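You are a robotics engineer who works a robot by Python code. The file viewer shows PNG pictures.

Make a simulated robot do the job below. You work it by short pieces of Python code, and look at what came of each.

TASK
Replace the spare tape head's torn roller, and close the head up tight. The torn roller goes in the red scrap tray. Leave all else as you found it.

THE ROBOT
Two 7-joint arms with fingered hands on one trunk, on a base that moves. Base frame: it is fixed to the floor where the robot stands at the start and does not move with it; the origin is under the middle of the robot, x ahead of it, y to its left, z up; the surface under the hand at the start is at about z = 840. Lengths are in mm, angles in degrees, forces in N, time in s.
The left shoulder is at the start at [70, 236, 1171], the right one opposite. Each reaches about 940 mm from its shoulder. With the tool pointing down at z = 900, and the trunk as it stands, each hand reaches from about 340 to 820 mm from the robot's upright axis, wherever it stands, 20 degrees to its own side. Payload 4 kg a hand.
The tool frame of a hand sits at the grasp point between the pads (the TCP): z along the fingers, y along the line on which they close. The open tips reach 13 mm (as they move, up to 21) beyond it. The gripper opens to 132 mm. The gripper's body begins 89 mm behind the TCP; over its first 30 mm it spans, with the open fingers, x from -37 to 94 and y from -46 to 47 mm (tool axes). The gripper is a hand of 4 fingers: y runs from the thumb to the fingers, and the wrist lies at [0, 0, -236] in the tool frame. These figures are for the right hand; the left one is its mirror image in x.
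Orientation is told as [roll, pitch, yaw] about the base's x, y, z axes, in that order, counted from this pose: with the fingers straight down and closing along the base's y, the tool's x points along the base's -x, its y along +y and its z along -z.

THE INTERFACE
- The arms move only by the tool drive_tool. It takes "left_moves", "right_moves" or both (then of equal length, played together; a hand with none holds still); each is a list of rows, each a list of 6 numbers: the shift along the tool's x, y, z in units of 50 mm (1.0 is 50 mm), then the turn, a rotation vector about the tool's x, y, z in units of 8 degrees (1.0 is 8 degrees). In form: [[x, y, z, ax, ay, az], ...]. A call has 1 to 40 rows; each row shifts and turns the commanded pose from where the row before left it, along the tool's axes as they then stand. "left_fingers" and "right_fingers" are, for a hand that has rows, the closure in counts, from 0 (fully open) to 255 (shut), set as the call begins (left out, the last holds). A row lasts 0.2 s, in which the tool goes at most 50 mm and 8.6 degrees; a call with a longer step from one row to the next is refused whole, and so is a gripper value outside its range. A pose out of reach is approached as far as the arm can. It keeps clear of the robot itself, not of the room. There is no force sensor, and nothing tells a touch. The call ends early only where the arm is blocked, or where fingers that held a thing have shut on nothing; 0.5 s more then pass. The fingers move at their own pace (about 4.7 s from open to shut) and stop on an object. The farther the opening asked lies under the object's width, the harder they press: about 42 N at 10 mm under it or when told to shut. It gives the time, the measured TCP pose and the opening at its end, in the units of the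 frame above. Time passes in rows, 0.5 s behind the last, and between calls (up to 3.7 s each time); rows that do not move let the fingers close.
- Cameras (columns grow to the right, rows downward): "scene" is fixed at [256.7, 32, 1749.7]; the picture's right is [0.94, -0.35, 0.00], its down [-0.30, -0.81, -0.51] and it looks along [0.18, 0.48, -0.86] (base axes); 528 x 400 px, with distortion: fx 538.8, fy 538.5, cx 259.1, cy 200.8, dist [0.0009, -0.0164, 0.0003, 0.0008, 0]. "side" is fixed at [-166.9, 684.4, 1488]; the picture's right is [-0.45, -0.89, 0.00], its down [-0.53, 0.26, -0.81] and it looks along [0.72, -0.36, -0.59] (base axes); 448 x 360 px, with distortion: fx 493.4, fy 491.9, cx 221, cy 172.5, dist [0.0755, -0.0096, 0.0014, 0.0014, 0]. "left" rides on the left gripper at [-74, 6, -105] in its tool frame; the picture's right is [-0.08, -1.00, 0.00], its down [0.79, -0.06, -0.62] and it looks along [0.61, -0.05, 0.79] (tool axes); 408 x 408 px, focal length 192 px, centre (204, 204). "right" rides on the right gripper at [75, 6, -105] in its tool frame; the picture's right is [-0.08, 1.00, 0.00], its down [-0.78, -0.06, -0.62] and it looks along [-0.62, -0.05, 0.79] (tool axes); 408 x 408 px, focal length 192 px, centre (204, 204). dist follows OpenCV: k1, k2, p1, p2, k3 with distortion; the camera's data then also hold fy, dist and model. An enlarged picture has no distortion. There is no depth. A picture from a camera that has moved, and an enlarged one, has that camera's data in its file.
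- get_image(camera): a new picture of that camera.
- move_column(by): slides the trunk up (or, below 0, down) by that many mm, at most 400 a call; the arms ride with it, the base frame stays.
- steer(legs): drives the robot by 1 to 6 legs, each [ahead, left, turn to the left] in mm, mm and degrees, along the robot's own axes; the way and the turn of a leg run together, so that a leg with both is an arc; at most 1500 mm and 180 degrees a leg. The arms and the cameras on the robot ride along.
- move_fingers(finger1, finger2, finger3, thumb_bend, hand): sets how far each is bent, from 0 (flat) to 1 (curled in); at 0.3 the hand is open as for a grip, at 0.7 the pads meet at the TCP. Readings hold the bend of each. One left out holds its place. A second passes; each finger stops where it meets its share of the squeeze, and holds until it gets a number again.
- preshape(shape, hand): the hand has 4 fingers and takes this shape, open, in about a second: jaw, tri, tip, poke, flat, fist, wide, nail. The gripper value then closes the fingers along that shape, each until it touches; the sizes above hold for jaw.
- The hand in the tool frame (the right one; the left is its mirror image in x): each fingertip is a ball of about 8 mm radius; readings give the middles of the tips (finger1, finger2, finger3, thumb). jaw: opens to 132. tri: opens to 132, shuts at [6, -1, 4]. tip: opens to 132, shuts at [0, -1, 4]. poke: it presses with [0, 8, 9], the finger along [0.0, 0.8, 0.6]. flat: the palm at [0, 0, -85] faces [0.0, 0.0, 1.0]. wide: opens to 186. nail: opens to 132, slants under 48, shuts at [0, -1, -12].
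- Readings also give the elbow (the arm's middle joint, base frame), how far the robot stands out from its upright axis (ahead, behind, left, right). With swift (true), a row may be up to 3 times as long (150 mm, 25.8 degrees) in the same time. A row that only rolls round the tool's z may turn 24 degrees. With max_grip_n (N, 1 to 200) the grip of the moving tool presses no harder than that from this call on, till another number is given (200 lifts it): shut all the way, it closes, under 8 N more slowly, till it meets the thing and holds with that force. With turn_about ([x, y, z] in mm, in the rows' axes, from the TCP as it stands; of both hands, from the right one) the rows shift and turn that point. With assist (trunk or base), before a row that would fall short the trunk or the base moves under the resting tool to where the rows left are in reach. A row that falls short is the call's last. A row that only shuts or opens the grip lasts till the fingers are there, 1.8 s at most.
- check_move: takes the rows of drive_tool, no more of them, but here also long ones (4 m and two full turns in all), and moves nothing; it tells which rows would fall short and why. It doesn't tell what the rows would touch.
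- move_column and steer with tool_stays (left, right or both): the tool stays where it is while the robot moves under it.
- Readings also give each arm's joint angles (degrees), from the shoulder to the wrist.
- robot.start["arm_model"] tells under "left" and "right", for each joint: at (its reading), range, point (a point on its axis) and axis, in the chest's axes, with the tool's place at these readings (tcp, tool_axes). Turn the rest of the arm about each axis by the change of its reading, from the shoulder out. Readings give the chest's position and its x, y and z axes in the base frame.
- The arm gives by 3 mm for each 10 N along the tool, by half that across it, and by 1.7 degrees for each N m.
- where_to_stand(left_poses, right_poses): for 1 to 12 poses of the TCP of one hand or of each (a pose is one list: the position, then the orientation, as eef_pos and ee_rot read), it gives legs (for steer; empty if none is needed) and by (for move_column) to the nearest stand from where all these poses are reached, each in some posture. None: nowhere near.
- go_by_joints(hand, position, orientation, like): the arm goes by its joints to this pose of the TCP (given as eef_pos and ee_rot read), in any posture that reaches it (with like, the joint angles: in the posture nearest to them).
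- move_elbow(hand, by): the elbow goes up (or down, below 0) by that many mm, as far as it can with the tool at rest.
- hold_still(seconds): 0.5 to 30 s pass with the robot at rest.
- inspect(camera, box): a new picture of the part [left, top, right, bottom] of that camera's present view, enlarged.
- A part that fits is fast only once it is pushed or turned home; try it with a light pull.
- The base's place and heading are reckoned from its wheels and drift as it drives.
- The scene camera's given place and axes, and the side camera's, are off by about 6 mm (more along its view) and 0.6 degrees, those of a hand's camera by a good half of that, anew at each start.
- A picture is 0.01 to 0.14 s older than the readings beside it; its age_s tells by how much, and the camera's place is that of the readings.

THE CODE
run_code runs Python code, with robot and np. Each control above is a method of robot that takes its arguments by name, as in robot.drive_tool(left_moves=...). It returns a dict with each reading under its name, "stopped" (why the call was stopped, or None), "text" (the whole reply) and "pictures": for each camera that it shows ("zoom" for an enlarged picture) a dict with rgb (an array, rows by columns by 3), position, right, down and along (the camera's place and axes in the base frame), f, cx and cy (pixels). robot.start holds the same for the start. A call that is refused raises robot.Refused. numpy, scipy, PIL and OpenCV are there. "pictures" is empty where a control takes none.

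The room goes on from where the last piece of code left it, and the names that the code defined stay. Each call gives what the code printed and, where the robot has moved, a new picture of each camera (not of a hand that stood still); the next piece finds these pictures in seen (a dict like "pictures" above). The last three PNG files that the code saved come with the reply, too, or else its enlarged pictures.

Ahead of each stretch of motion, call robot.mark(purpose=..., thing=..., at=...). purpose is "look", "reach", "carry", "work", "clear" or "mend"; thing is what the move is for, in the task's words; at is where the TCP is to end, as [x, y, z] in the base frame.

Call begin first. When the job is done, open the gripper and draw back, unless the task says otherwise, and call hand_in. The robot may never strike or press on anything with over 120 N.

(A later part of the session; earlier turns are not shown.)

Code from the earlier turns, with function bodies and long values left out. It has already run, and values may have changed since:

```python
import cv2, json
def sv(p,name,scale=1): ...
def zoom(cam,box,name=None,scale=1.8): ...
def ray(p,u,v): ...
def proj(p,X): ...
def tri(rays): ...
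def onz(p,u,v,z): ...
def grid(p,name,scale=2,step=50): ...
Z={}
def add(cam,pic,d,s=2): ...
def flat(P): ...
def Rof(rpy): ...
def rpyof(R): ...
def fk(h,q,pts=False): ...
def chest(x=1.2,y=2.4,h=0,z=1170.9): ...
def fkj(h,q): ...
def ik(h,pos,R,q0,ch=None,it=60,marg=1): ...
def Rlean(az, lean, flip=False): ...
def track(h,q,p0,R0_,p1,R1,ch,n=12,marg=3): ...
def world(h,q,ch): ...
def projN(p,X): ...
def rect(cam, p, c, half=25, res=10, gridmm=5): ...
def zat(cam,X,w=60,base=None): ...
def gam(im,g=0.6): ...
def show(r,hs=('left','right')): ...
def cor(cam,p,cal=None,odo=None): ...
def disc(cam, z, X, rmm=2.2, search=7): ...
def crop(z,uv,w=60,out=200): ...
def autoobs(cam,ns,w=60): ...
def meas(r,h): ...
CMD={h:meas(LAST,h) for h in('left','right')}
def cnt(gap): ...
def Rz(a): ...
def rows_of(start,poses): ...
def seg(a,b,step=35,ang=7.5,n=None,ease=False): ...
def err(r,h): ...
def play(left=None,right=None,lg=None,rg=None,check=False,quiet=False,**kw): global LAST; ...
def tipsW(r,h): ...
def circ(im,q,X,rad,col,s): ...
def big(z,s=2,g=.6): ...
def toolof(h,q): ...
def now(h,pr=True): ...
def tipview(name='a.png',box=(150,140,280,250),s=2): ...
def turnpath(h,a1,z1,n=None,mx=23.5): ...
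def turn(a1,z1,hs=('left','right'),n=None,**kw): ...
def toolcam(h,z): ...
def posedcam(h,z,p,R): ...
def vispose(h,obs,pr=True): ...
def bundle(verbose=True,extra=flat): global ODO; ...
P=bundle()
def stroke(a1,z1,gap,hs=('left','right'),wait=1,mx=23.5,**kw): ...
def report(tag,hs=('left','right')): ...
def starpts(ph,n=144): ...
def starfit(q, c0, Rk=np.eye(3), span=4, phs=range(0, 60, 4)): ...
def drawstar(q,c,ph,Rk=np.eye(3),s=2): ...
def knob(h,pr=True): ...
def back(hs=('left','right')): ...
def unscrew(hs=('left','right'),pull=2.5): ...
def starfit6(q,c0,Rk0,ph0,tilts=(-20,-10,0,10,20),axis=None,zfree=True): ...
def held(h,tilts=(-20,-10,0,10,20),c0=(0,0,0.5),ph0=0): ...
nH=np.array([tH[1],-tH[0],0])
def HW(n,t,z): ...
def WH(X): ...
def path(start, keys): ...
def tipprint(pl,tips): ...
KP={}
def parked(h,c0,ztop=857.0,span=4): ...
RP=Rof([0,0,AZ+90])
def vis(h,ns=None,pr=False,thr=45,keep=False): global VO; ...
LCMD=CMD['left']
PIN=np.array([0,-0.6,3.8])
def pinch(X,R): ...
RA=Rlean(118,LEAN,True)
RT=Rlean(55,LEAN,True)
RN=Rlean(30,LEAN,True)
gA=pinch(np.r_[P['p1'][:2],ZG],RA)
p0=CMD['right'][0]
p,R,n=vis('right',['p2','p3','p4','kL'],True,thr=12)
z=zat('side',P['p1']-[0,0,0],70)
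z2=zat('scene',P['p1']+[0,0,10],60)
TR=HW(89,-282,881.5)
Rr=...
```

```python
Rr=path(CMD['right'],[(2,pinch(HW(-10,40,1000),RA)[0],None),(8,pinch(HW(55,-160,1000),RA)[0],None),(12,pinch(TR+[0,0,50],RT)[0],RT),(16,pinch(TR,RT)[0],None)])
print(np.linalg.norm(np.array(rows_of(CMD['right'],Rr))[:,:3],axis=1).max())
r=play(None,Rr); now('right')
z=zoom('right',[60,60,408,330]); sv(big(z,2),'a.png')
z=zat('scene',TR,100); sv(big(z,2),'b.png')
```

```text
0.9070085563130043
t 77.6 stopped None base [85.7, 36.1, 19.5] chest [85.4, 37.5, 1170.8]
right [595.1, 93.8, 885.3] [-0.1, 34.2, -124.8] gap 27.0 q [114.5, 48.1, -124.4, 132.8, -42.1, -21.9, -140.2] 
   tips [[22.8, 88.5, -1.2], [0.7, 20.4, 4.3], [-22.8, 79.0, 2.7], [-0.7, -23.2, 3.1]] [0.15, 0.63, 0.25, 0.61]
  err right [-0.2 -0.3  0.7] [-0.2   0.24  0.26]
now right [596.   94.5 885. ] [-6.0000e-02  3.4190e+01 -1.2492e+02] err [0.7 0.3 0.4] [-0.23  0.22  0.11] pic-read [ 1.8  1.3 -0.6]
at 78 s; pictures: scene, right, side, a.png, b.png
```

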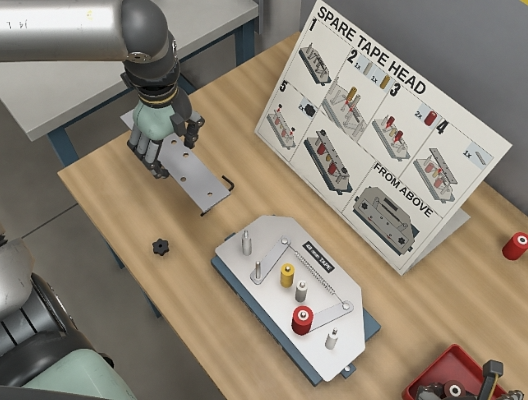

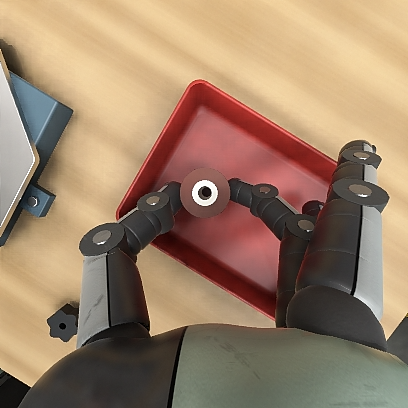

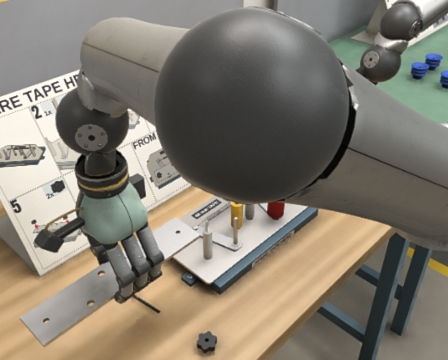

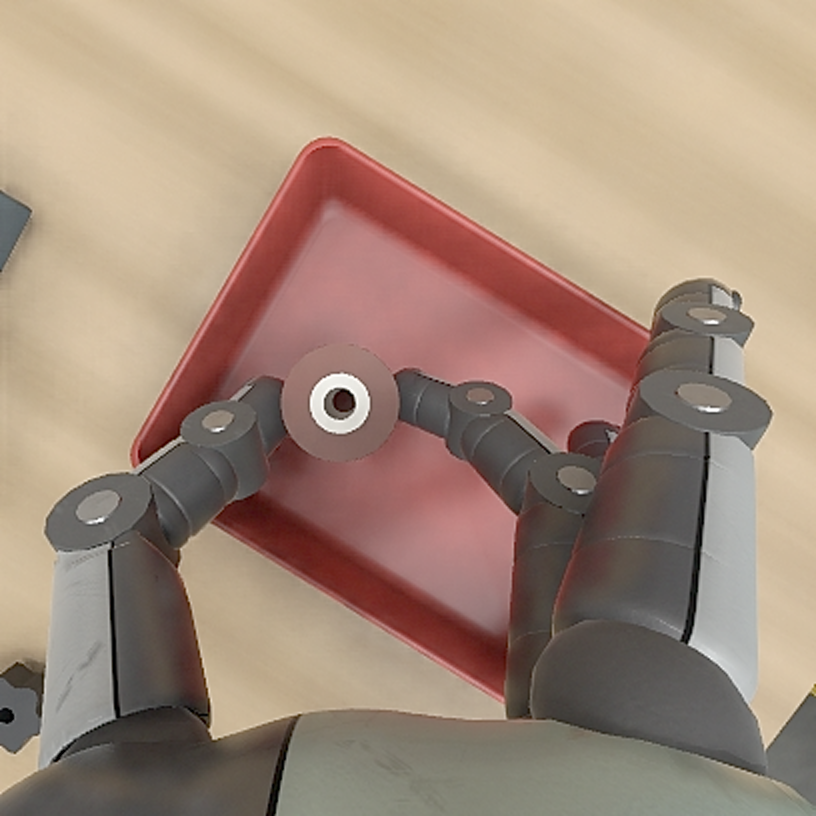

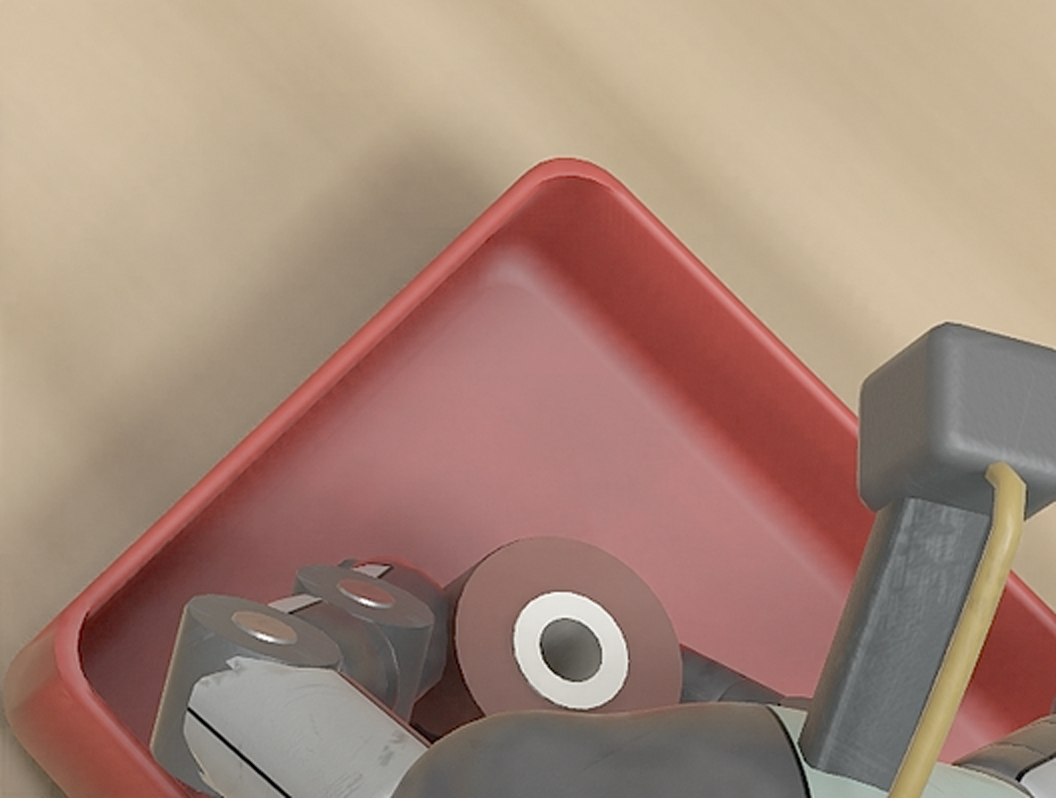

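```python
NEW=np.array([840,281,879.])
robot.mark(purpose='clear',thing='torn roller',at=[595,94,925])
p0=CMD['right'][0]
r=play(None,[CMD['right']]*2+[(p0+[0,0,z],RT) for z in(10,25,40)],rg=46,quiet=True)
robot.mark(purpose='reach',thing='new roller',at=[float(v) for v in pinch(NEW,RN)[0].round(0)])
Rr=path(CMD['right'],[(8,pinch(NEW+[0,0,42],RN)[0]-10*nH,None),(10,pinch(NEW+[0,0,34],RN)[0],RN)])
print(np.linalg.norm(np.array(rows_of(CMD['right'],Rr))[:,:3],axis=1).max())
if np.linalg.norm(np.array(rows_of(CMD['right'],Rr))[:,:3],axis=1).max()>1:
    Rr=path(CMD['right'],[(9,pinch(NEW+[0,0,42],RN)[0]-10*nH,None),(11,pinch(NEW+[0,0,34],RN)[0],RN)])
r=play(None,Rr); p,R=now('right')
z=zoom('right',[130,110,290,270]); sv(big(z,2),'a.png'); Z['r_new_over']=z
```

```text
1.0624810037139487
t 82.7 stopped None base [85.7, 36.1, 19.5] chest [85.6, 39.3, 1170.0]
right [838.2, 279.9, 915.5] [0.3, 34.4, -149.7] gap 47.1 q [103.8, 5.6, -118.0, 60.8, -49.5, -1.2, -130.1] 
   tips [[22.8, 98.0, -8.7], [-0.5, 30.4, 4.7], [-22.9, 102.6, -12.0], [-0.2, -33.1, 2.9]] [0.04, 0.56, 0.01, 0.55]
  err right [-0.2  0.5 -0.6] [-0.26 -0.04  0.13]
now right [838.5 280.1 915.3] [   0.33   34.4  -149.73] err [ 0.   0.7 -0.8] [-0.29 -0.05  0.08] pic-read [ 0.5  0.4 -0.4]
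at 83 s; pictures: scene, right, side, a.png
```

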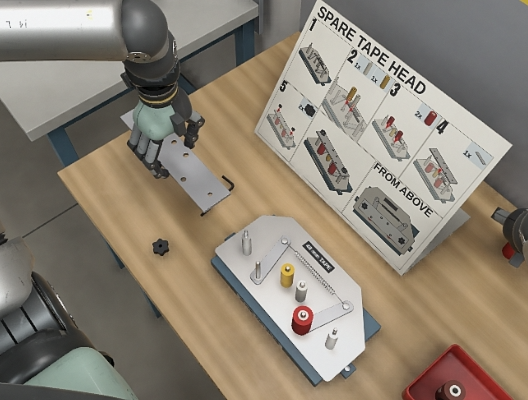

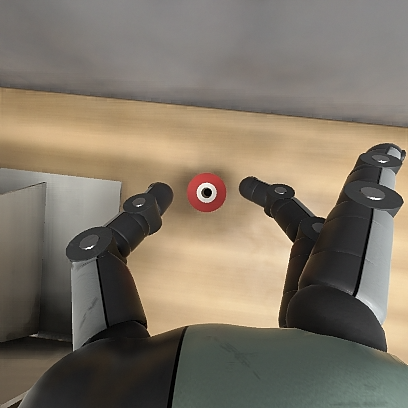

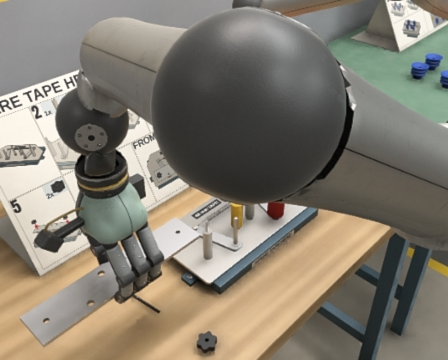

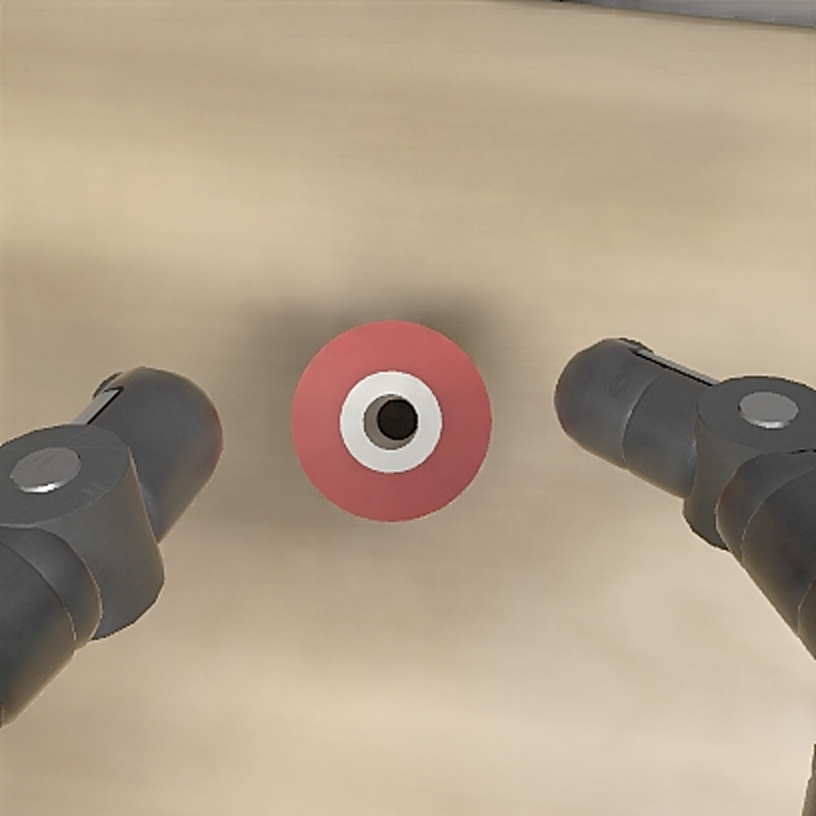

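```python
q=posedcam('right',z,p,R); X=onz(q,391.5/2,421.5/2,893); print(X,(p+R@PIN))
d=X-(p+R@PIN); d[2]=-33.5
tgt=(CMD['right'][0]+d,RN)
r=play(None,seg(CMD['right'],tgt,n=4,ease=True),quiet=True)
def redfit(z):
    im=z['rgb'].astype(float); m=((im[...,0]>1.7*im[...,1])&(im[...,0]>1.7*im[...,2])&(im[...,0]>50)).astype(np.uint8)
    cs,_=cv2.findContours(m,cv2.RETR_EXTERNAL,cv2.CHAIN_APPROX_NONE); c=max(cs,key=cv2.contourArea); (u,v),(a,b),_=cv2.fitEllipse(c); return u+.5,v+.5,(a+b)/2+1
p,R=now('right'); z=zoom('right',[130,110,290,270]); u,v,dd=redfit(z); print(2*u,2*v,2*dd)
q=posedcam('right',z,p,R); X=onz(q,u,v,(p+R@PIN)[2]+14); off=X-(p+R@PIN); print('offset',off.round(2))
if np.hypot(*off[:2])<1.5:
    r=play(None,[CMD['right']]*2,rg=16,max_grip_n=20)
    z=zoom('right',[130,110,290,270]); print(np.array(redfit(z))*2)
sv(big(z,2),'a.png')
```

```text
[839.34432132 280.96308535 893.        ] [840.02276519 281.67261367 912.15788358]
now right [837.4 280.6 882.5] [   0.38   34.44 -149.77] err [-0.4  1.9 -0.1] [-0.3  -0.1   0.01] pic-read [ 0.4  0.8 -0.1]
386.0141906738281 416.9960021972656 257.2728500366211
offset [ 0.16 -0.53 14.  ]
t 85.5 stopped None base [85.7, 36.1, 19.5] chest [85.5, 39.4, 1170.0]
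right [837.3, 279.8, 882.4] [0.4, 34.5, -149.8] gap 28.0 q [100.7, 5.3, -119.1, 60.4, -47.0, -3.2, -130.2] 
   tips [[23.0, 88.9, -1.5], [0.6, 20.6, 5.3], [-23.1, 87.8, -0.5], [-0.9, -21.5, 3.3]] [0.15, 0.63, 0.16, 0.61]
  err right [-0.5  1.1 -0.2] [-0.29 -0.17 -0.03]
[384.14398193 419.30285645 258.49884033]
at 85 s; pictures: scene, right, side, a.png
```

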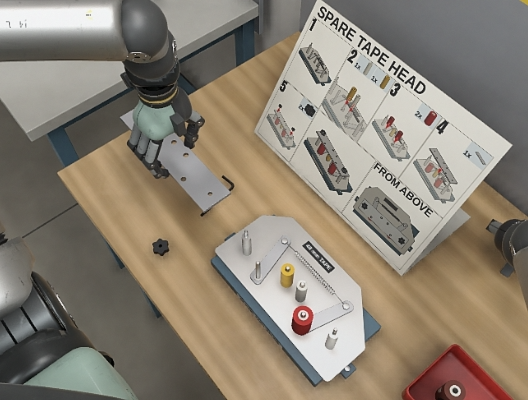

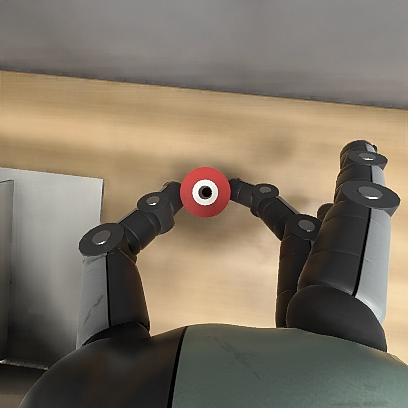

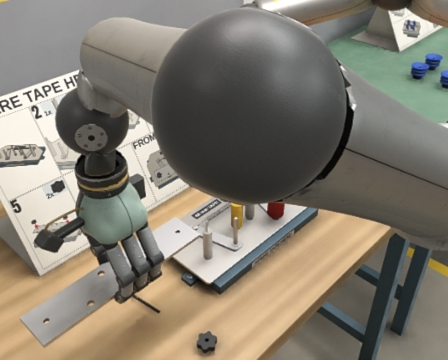

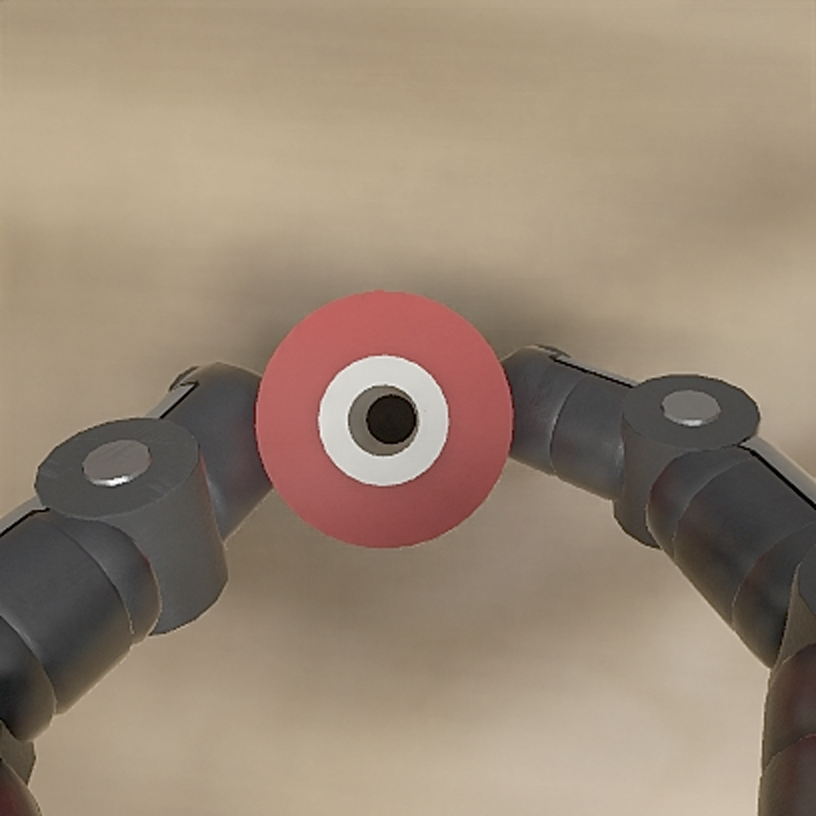

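```python
tg=pinch(np.r_[P['p1'][:2],975.],RA)
Rr=path(CMD['right'],[(2,CMD['right'][0]+[0,0,30]-4*nH,None),(9,HW(150,-175,995),None),(17,tg[0]+[0,0,22],RA),(20,tg[0],None)])
print(np.linalg.norm(np.array(rows_of(CMD['right'],Rr))[:,:3],axis=1).max())
tipprint(Rr,[PIN+RA.T@[0,0,-37],[23,90,4],[0,-65,-45]])
play(None,Rr,check=True)
robot.mark(purpose='carry',thing='new roller',at=[float(v) for v in gA[0].round(0)])
r=play(None,Rr)
def borelook():
    p,R,n=vis('right',['p2','p3','p4','kL'],True,thr=12); print('axis in tool',(R.T@(np.r_[P['p1'][:2],(p+R@PIN)[2]]-p)).round(1))
    z=zoom('right',[170,155,240,225]); sv(big(z,2),'a.png')
    z1=zat('side',P['p1']-[0,0,0],70); sv(big(z1,2),'b.png'); return p,R,z
p,R,z=borelook()
```

```text
0.9546370785303702
[ 377. -192.  894.] [ 379. -191.  854.] | [ 421. -273.  904.] | [ 335. -136.  931.]
[ 374. -192.  913.] [ 376. -191.  872.] | [ 426. -269.  922.] | [ 327. -140.  950.]
[ 363. -192.  927.] [ 364. -191.  887.] | [ 421. -264.  937.] | [ 312. -145.  964.]
[ 338. -193.  942.] [ 339. -191.  902.] | [ 402. -259.  952.] | [ 283. -150.  979.]
[ 304. -193.  957.] [ 305. -191.  917.] | [ 374. -253.  967.] | [ 245. -155.  994.]
[ 264. -192.  971.] [ 265. -190.  931.] | [ 339. -245.  981.] | [ 202. -160. 1008.]
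[ 222. -189.  983.] [ 223. -187.  943.] | [ 302. -235.  993.] | [ 157. -162. 1020.]
[ 183. -183.  991.] [ 184. -181.  951.] | [ 267. -223. 1001.] | [ 116. -163. 1028.]
[ 150. -175.  995.] [ 151. -173.  955.] | [ 237. -206. 1005.] | [  82. -161. 1032.]
[ 121. -157.  996.] [ 122. -155.  956.] | [ 211. -181. 1006.] | [  52. -149. 1033.]
[  92. -128.  997.] [  93. -126.  957.] | [ 183. -143. 1007.] | [  22. -126. 1034.]
[ 64. -91. 998.] [ 64. -88. 958.] | [ 157.  -98. 1008.] | [  -5.  -95. 1035.]
[ 39. -50. 999.] [ 39. -48. 959.] | [ 131.  -49. 1009.] | [ -30.  -61. 1036.]
[ 17. -11. 999.] [ 16.  -9. 959.] | [ 109.   -2. 1009.] | [ -51.  -28. 1036.]
[  -1.   22. 1000.] [ -1.  24. 960.] | [  90.   40. 1010.] | [-6.700e+01 -1.000e+00  1.037e+03]
[ -12.   45. 1000.] [-13.  47. 960.] | [  77.   71. 1010.] | [ -76.   16. 1037.]
[ -16.   54. 1000.] [-17.  56. 960.] | [  70.   88. 1010.] | [ -77.   19. 1037.]
[-16.  54. 994.] [-17.  56. 954.] | [  70.   88. 1004.] | [ -77.   19. 1032.]
[-16.  54. 984.] [-17.  56. 944.] | [ 70.  88. 994.] | [ -77.   19. 1021.]
[-16.  54. 978.] [-17.  56. 938.] | [ 70.  88. 988.] | [ -77.   19. 1015.]
every row is in reach
right fingertips at the last pose, as now bent (base frame): [[453.0, 435.0, 993.0], [399.0, 389.0, 974.0], [470.0, 401.0, 966.0], [363.0, 368.0, 976.0]]
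t 90.0 stopped None base [85.7, 36.1, 19.5] chest [85.1, 38.4, 1170.4]
right [382.7, 377.4, 976.1] [-0.4, 34.1, -61.9] gap 28.0 q [116.9, 3.7, -107.6, 105.1, -32.0, 16.6, -165.1] 
   tips [[23.2, 78.0, 4.2], [0.6, 20.6, 5.3], [-23.1, 77.5, 4.0], [-0.9, -21.5, 3.3]] [0.27, 0.63, 0.26, 0.61]
  err right [-1.   0.6 -2. ] [-0.51  0.1   0.33]
vis right [383.2 377.9 976.5] [ -0.37  34.12 -62.  ] vis-read [ 0.39 -0.18 -0.01  0.05  0.01 -0.03] vis-cmd [-0.5  1.1 -1.7] res [-0.5  1.1  0.1  0.   0.  -0.1  0.  -0.1]
axis in tool [-1.  -0.7  3.1]
at 90 s; pictures: scene, right, side, a.png, b.png
```

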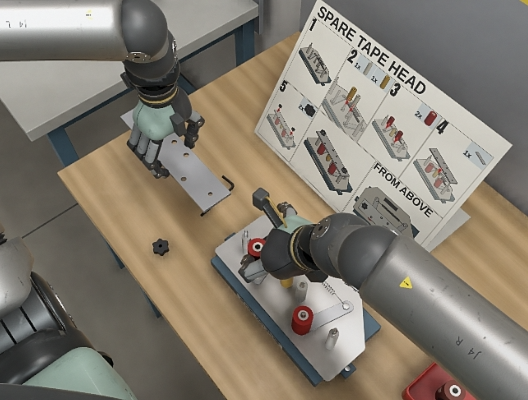

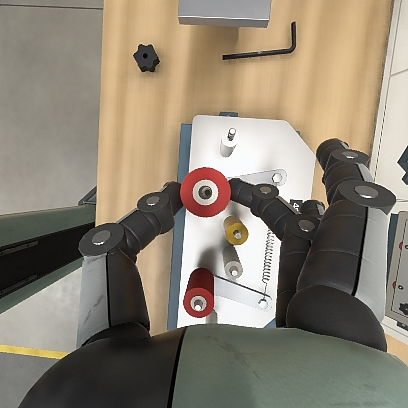

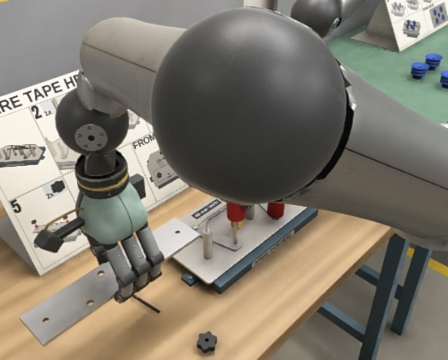

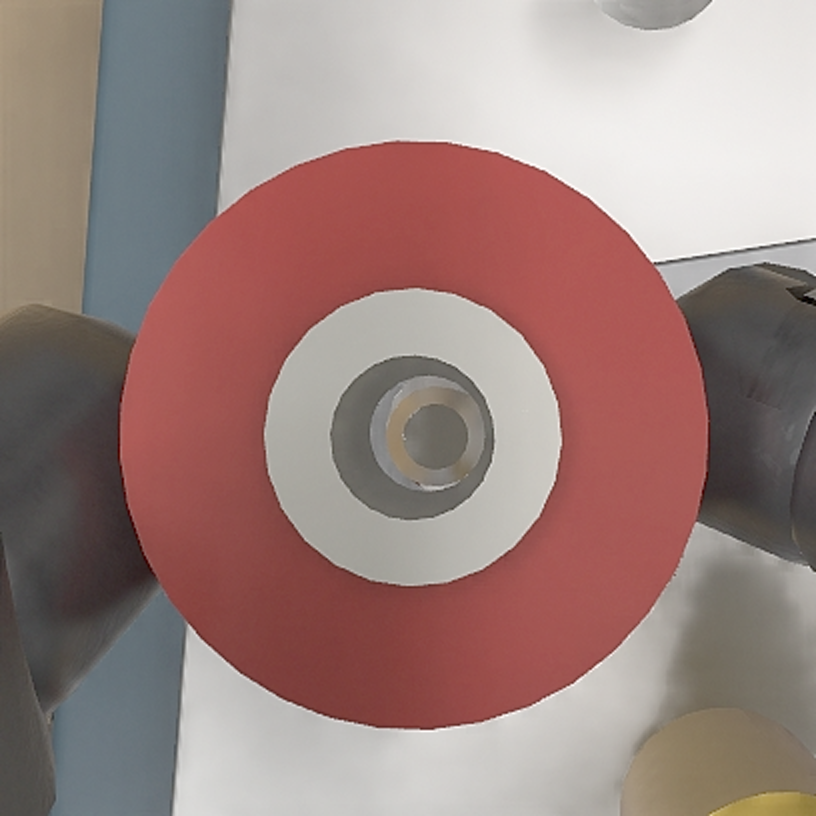

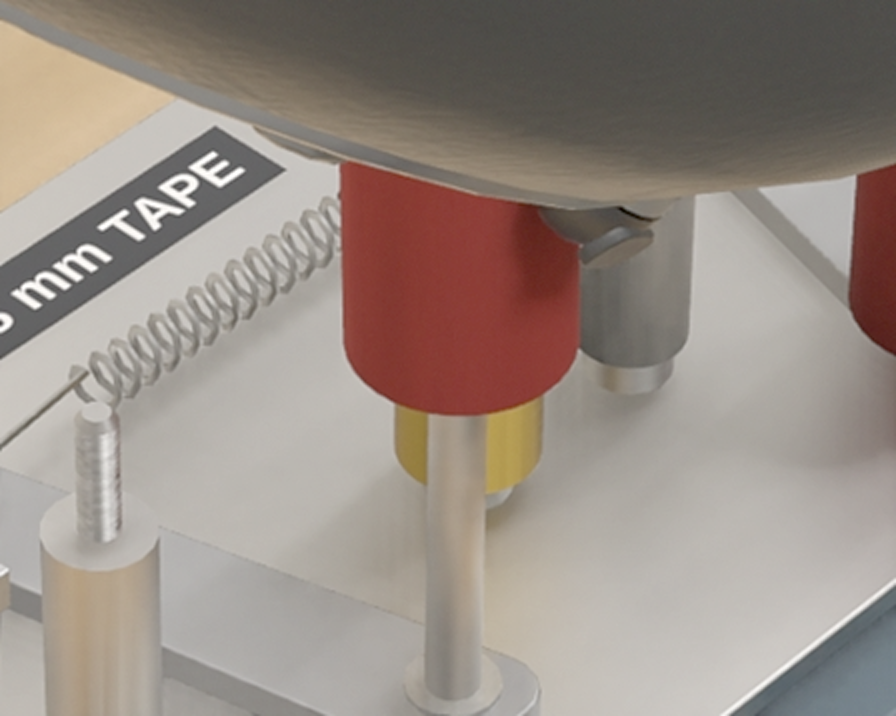

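```python
fw=np.array([np.cos(np.radians(118)),np.sin(np.radians(118)),0])
p0=CMD['right'][0]+0.45*RA[:,1]-0.4*fw
robot.mark(purpose='work',thing='new roller (slide onto its pin)',at=[384,377,914])
r=play(None,[(p0+[0,0,-z],RA) for z in(2,5,9,14)])
p,R,z=borelook()
```

```text
t 91.0 stopped None base [85.7, 36.1, 19.5] chest [85.1, 38.4, 1170.4]
right [384.4, 378.7, 964.3] [-0.4, 34.1, -61.9] gap 28.0 q [115.7, 3.3, -108.6, 104.8, -31.4, 15.5, -165.9] 
   tips [[23.2, 78.0, 4.2], [0.6, 20.6, 5.3], [-23.1, 77.5, 4.0], [-0.9, -21.5, 3.3]] [0.27, 0.63, 0.26, 0.61]
  err right [0.2 2.1 0.2] [-0.51  0.1   0.33]
vis right [384.1 378.6 963.5] [ -0.36  34.09 -61.96] vis-read [-0.19 -0.32 -0.77  0.04 -0.   -0.08] vis-cmd [-0.2  2.  -0.6] res [ 0.   0.1 -0.  -0.1  0.  -0. ]
axis in tool [-1.2 -1.8  3. ]
at 91 s; pictures: scene, right, side, a.png, b.png
```

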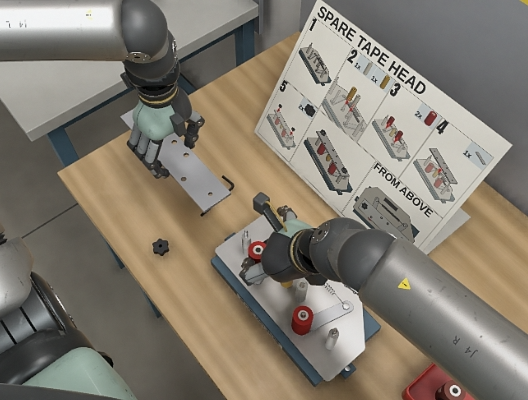

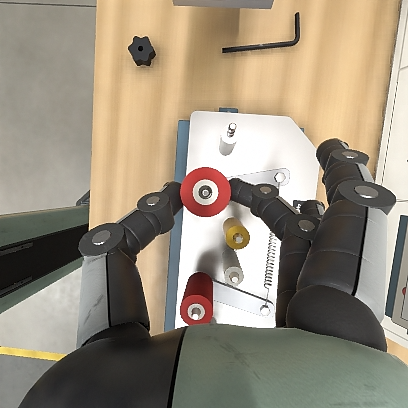

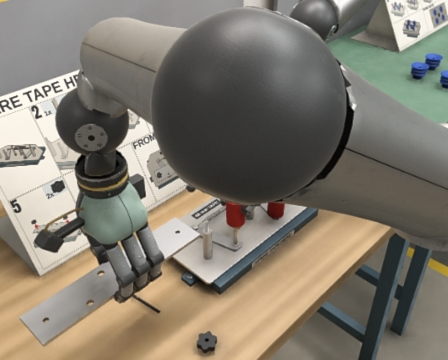

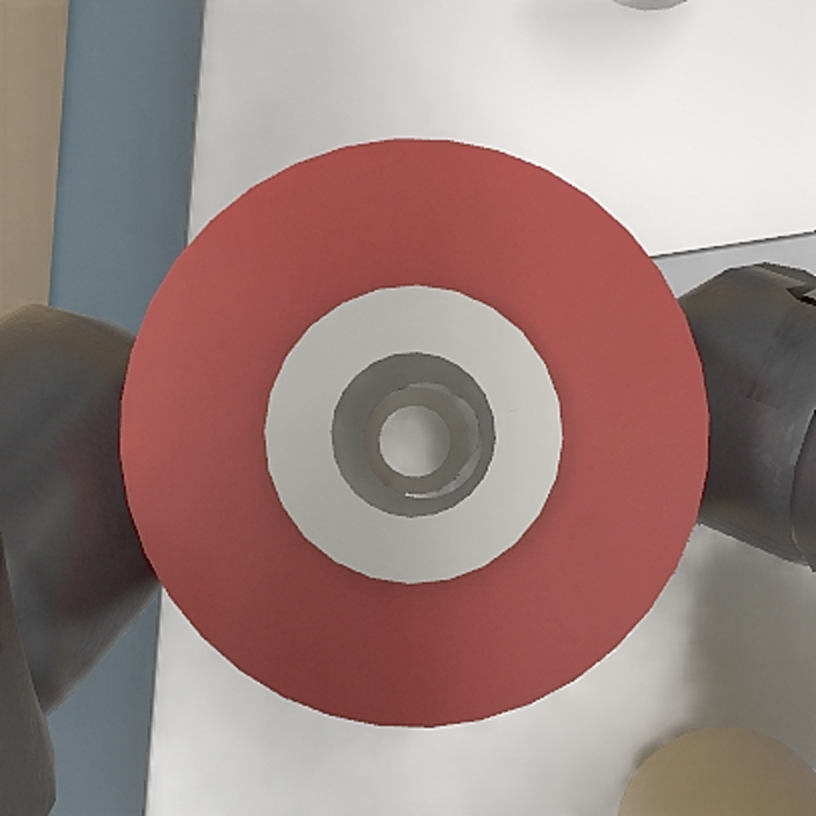

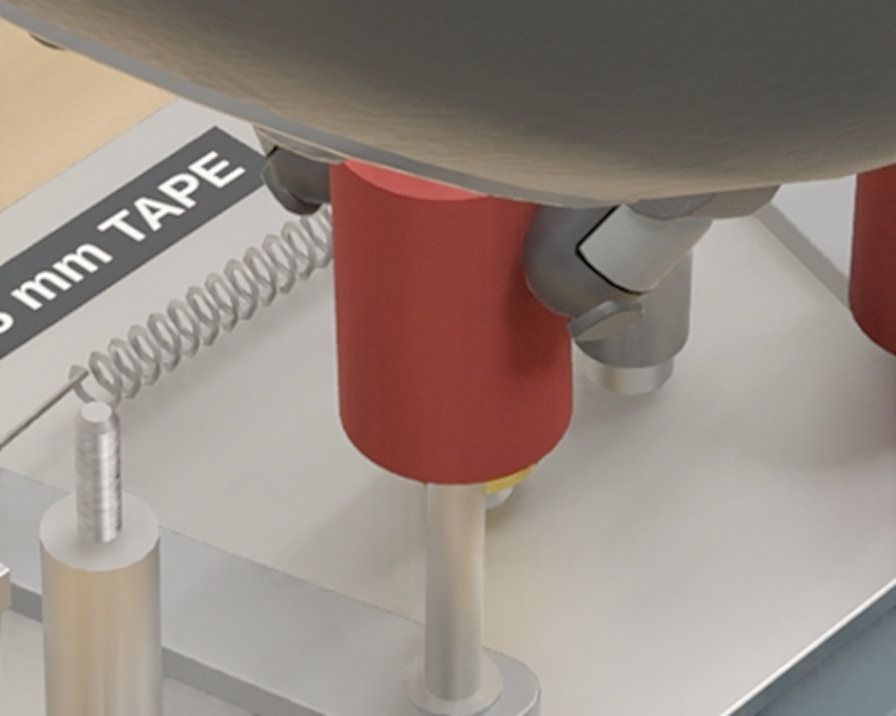

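```python
p0=CMD['right'][0]-0.9*RA[:,1]-0.9*fw
zs_=[960,952,942,932,923,917,914,912.3]
r=play(None,[(np.r_[p0[:2],z],RA) for z in zs_])
p,R,n=vis('right',['p1','kL'],True,thr=15)
z=zoom('right',[130,110,290,270]); sv(big(z,2),'a.png')
z=zat('side',P['p1']-[0,0,30],70); sv(np.hstack([big(z,2),big(Z['si_torn_on'],2)]),'b.png')
```

```text
t 92.9 stopped None base [85.7, 36.1, 19.5] chest [85.1, 38.7, 1170.4]
right [382.8, 376.2, 913.3] [-0.1, 34.3, -61.8] gap 28.0 q [110.7, 2.1, -112.4, 104.9, -29.1, 10.2, -168.9] 
   tips [[23.2, 78.0, 4.2], [0.6, 20.6, 5.3], [-23.1, 77.5, 4.0], [-0.9, -21.5, 3.3]] [0.27, 0.63, 0.26, 0.61]
  err right [-1.1  0.8  1. ] [-0.22 -0.02  0.26]
vis right [383.  376.5 912.5] [ -0.15  34.27 -61.89] vis-read [ 0.22 -0.47 -1.2  -0.    0.   -0.01] vis-cmd [-0.8  1.1  0.2] res [ 0. -0.  0.  0.]
at 93 s; pictures: scene, right, side, a.png, b.png
```

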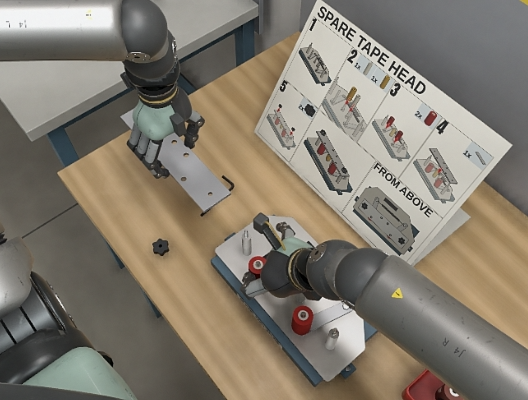

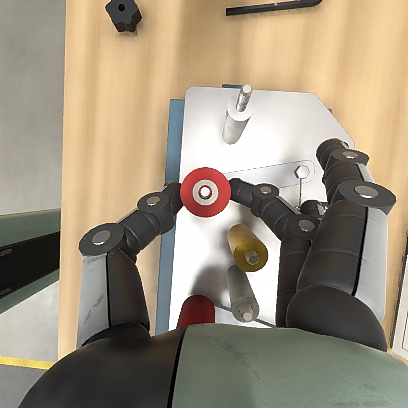

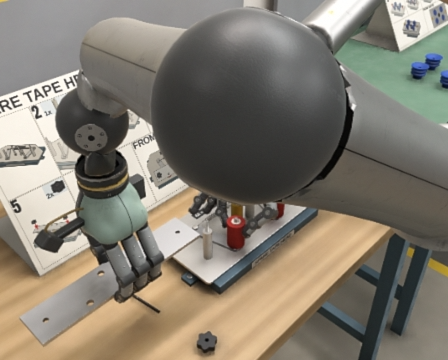

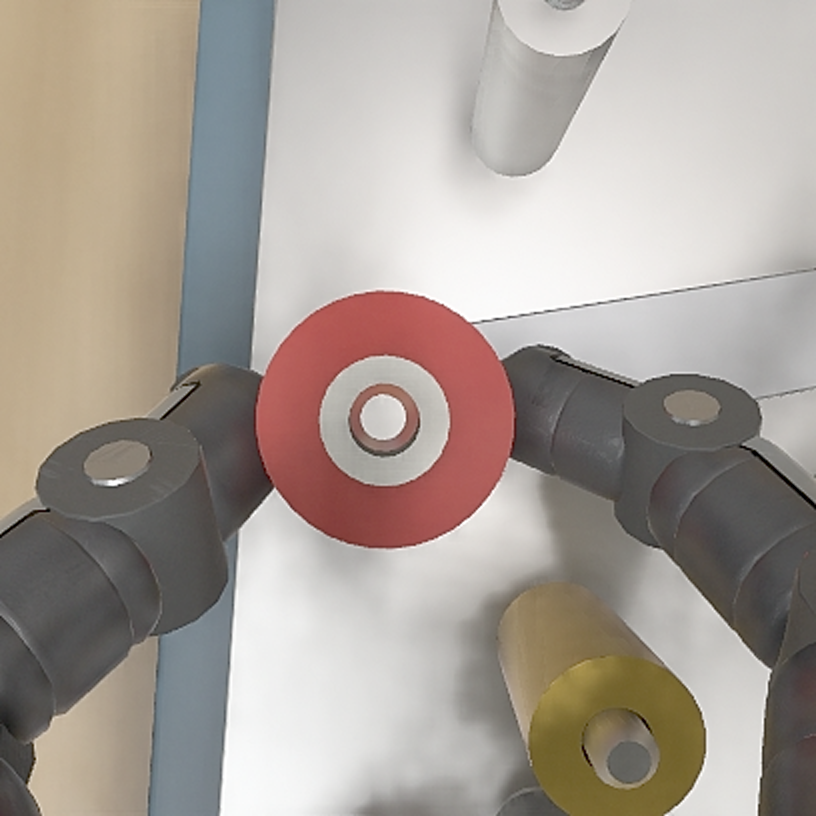

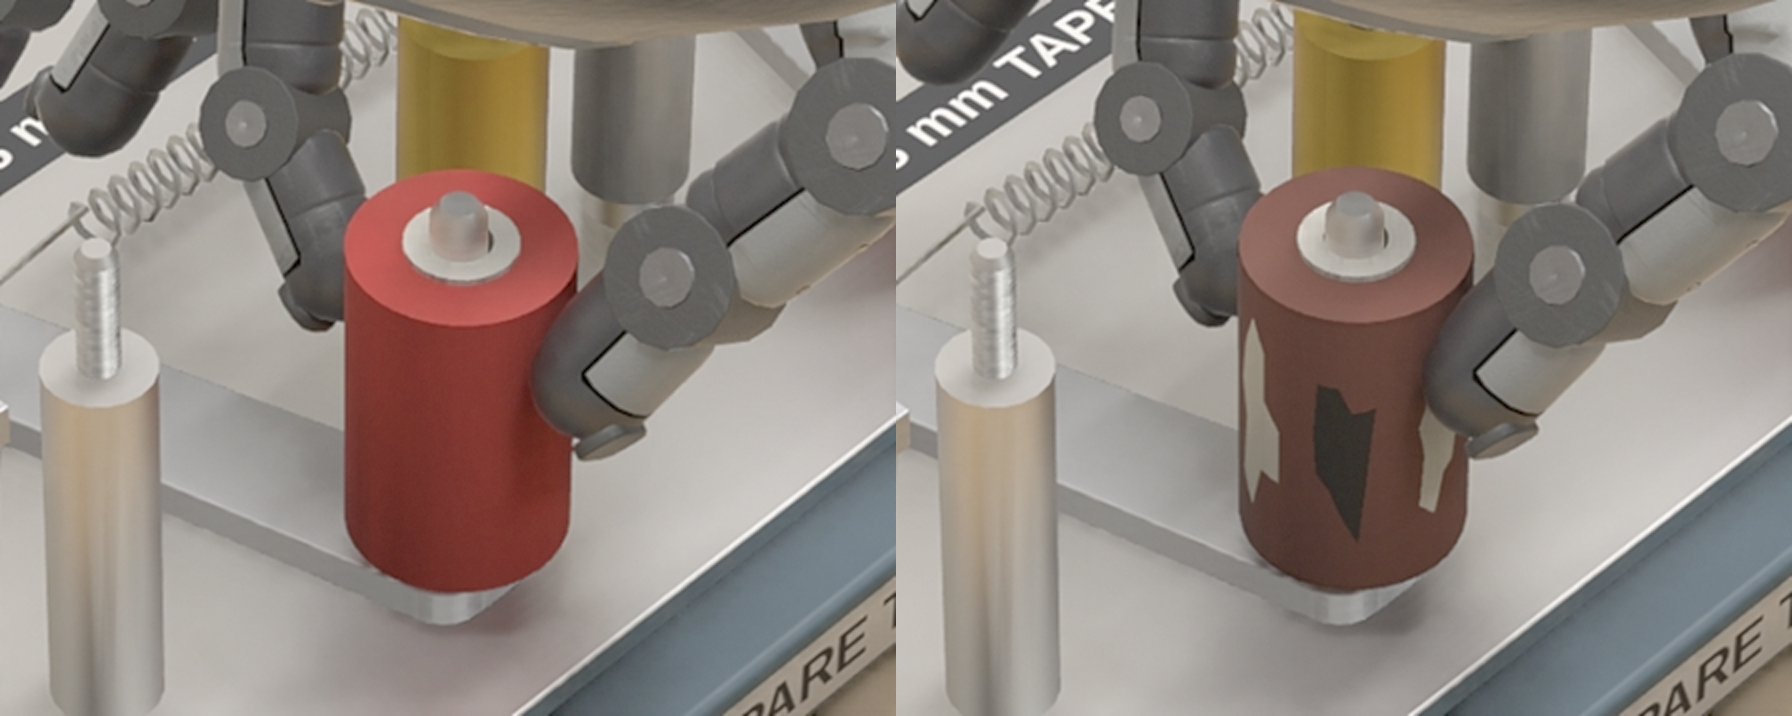

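```python
robot.mark(purpose='clear',thing='new roller',at=[384,376,962])
p0=CMD['right'][0]
r=play(None,[CMD['right']]*2+[(p0+[0,0,z],RA) for z in(10,28,50)],rg=44,quiet=True)
z=zoom('left',[90,70,330,290]); sv(np.hstack([big(z,2),big(Z['l_lift'],2)]),'a.png')
RKR=Rof([0,0,240.7])
Rr=path(CMD['right'],[(2,HW(-22,35,992),None),(9,HW(-76,-205,975),None),(12,np.r_[KP['right'][0][:2],910],RKR),(14,np.r_[KP['right'][0][:2],882],None)])
L=path(CMD['left'],[(3,CMD['left'][0],None),(12,HW(0,10,978),None),(15,LCMD[0]-[0,0,4],RP)])
print([np.linalg.norm(np.array(rows_of(CMD[h],x))[:,:3],axis=1).max() for h,x in(('left',L),('right',Rr))])
tipprint(Rr,[[-23,102,-4],[23,102,-4],[0,-32,14]]); tipprint(L,[[127,0,6]])
play(L,Rr,check=True)
z=zat('side',P['p1']-[0,0,30],70); sv(big(z,2),'b.png')
```

```text
[np.float64(0.9058916877877841), np.float64(0.9166935133723811)]
[-18.  47. 977.] [ 85.  32. 966.] | [ 83.  71. 990.] | [-51.  52. 966.]
[-22.  35. 992.] [ 79.  11. 980.] | [  81.   51. 1002.] | [-54.  42. 981.]
[-27.  14. 992.] [ 71. -19. 979.] | [ 77.  22. 999.] | [-59.  24. 981.]
[-35. -20. 991.] [ 60. -61. 978.] | [ 69. -20. 996.] | [-66.  -8. 980.]
[-44. -62. 989.] [  47. -111.  977.] | [ 60. -70. 993.] | [-75. -49. 978.]
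[ -54. -107.  986.] [  33. -164.  976.] | [  50. -123.  989.] | [-83. -91. 976.]
[ -63. -149.  983.] [  19. -213.  974.] | [  39. -173.  985.] | [ -91. -132.  972.]
[ -71. -184.  980.] [   6. -255.  972.] | [  29. -216.  981.] | [ -98. -165.  968.]
[ -76. -205.  975.] [  -6. -282.  970.] | [  21. -245.  976.] | [-102. -185.  963.]
[ -80. -218.  960.] [ -16. -301.  957.] | [  13. -266.  962.] | [-104. -196.  947.]
[ -83. -228.  933.] [ -26. -316.  934.] | [   6. -283.  936.] | [-106. -205.  920.]
[ -84. -232.  910.] [ -35. -324.  914.] | [  -0. -294.  914.] | [-105. -208.  896.]
[ -84. -232.  892.] [ -35. -324.  896.] | [  -0. -294.  896.] | [-105. -208.  878.]
[ -84. -232.  882.] [ -35. -324.  886.] | [  -0. -294.  886.] | [-105. -208.  868.]
[-15. 290. 985.] [-15. 163. 979.]
[-15. 290. 985.] [-15. 163. 979.]
[-15. 290. 985.] [-15. 163. 979.]
[-15. 281. 985.] [-15. 154. 979.]
[-13. 256. 985.] [-13. 129. 979.]
[-11. 221. 984.] [-11.  94. 978.]
[ -9. 178. 984.] [ -9.  51. 978.]
[ -7. 133. 983.] [ -7.   6. 977.]
[ -4.  89. 982.] [ -4. -38. 976.]
[ -2.  51. 981.] [ -2. -76. 975.]
[ -1.  24. 980.] [  -1. -103.  974.]
[  0.  10. 978.] [  -0. -117.  972.]
[  0.   5. 972.] [   0. -122.  966.]
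[  1.   2. 963.] [   1. -125.  957.]
[  1.   0. 958.] [   1. -127.  952.]
every row is in reach
left fingertips at the last pose, as now bent (base frame): [[379.0, 343.0, 954.0], [387.0, 321.0, 953.0], [395.0, 299.0, 953.0], [450.0, 344.0, 956.0]]
right fingertips at the last pose, as now bent (base frame): [[514.0, 56.0, 893.0], [443.0, 70.0, 879.0], [494.0, 15.0, 896.0], [388.0, 100.0, 880.0]]
at 95 s; pictures: scene, right, side, a.png, b.png
```

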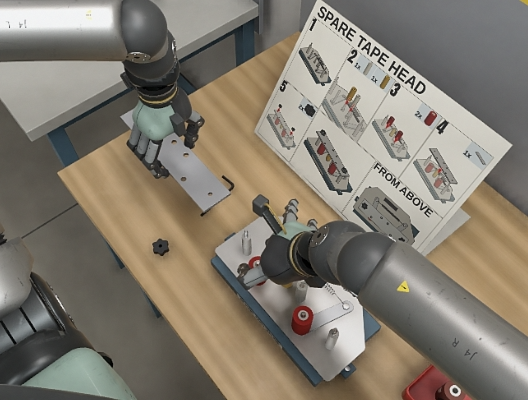

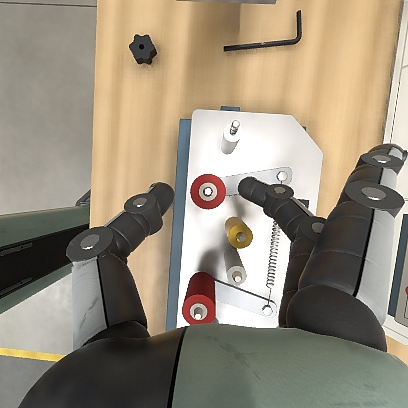

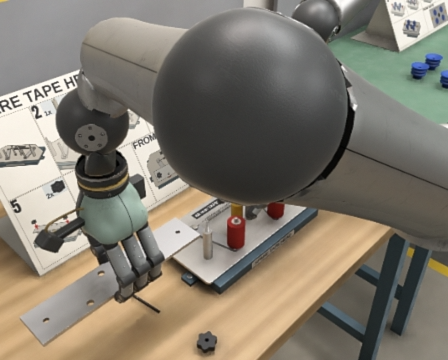

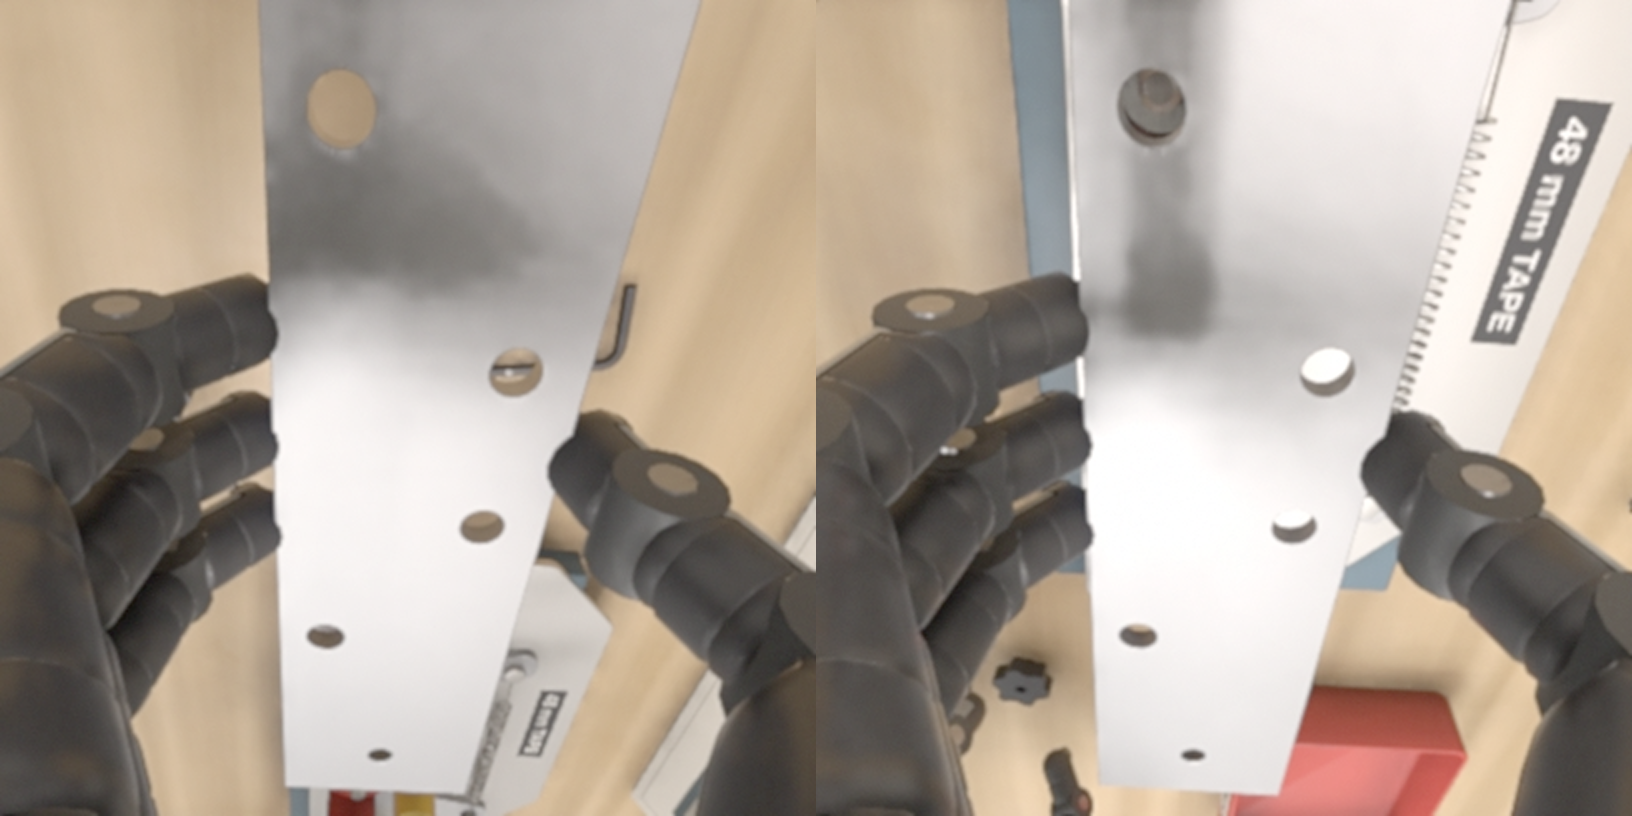

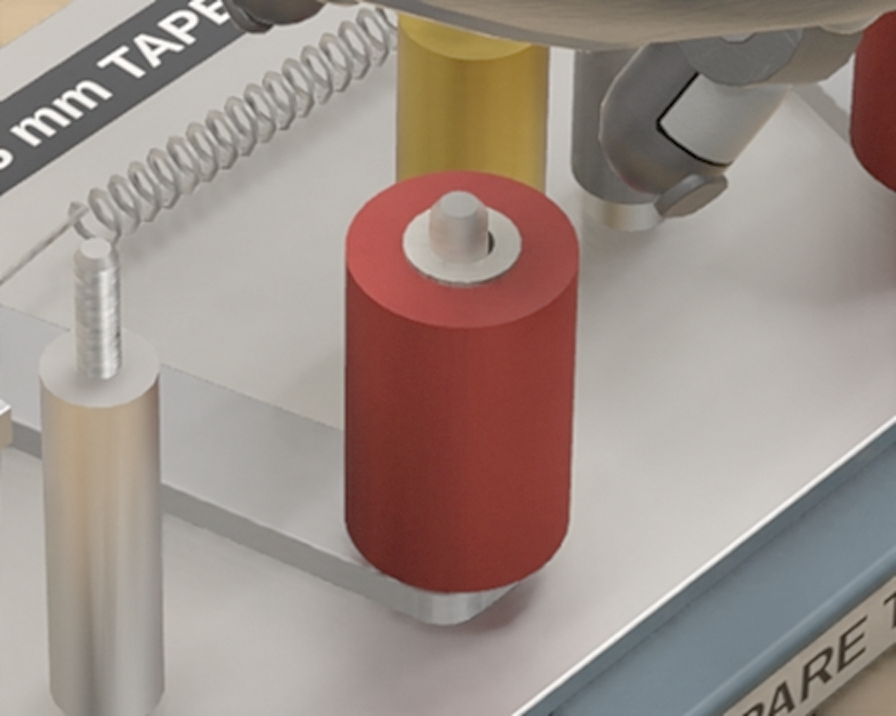

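```python
robot.mark(purpose='carry',thing='top plate of the tape head',at=[417,332,932])
r=play(L,Rr); now('left')
zl2=zoom('left',[90,70,330,290]); sv(big(zl2,2.5),'a.png')
zsi=zoom('side',[180,145,315,245]); zsc=zoom('scene',[215,195,365,355]); sv(big(zsi,2.5),'b.png'); sv(big(zsc,2),'c.png')
```

```text
t 99.0 stopped None base [85.7, 36.1, 19.5] chest [87.2, 36.6, 1170.0]
left [415.9, 331.7, 958.5] [-0.1, -0.1, 109.9] gap 50.2 q [-45.1, 144.9, 56.3, 129.5, -63.6, 24.1, -0.4] 
   tips [[-23.5, 31.9, 4.7], [0.4, 32.3, 5.0], [22.5, 31.4, 4.9], [-0.5, -35.3, 3.0]] [0.56, 0.55, 0.56, 0.54]
right [417.4, 84.4, 883.1] [0.1, -0.1, -119.1] gap 45.9 q [122.2, 16.8, -116.1, 136.9, -57.5, 10.1, -105.6] 
   tips [[23.3, 102.8, -12.8], [-0.1, 29.4, 4.1], [-22.6, 102.2, -12.3], [0.4, -33.0, 3.2]] [0.01, 0.57, 0.01, 0.56]
  err left [-1.6 -0.6  0.5] [ 0.13 -0.06  0.13]
  err right [ 1.4 -0.1  1.1] [-0.14 -0.04  0.2 ]
now left [416.6 331.6 958.1] [ 2.0000e-02 -1.6000e-01  1.0988e+02] err [-0.9 -0.7  0.1] [0.14 0.08 0.11] pic-read [ 1.5 -0.2 -0.7]
at 99 s; pictures: scene, right, left, side, a.png, b.png, c.png
```

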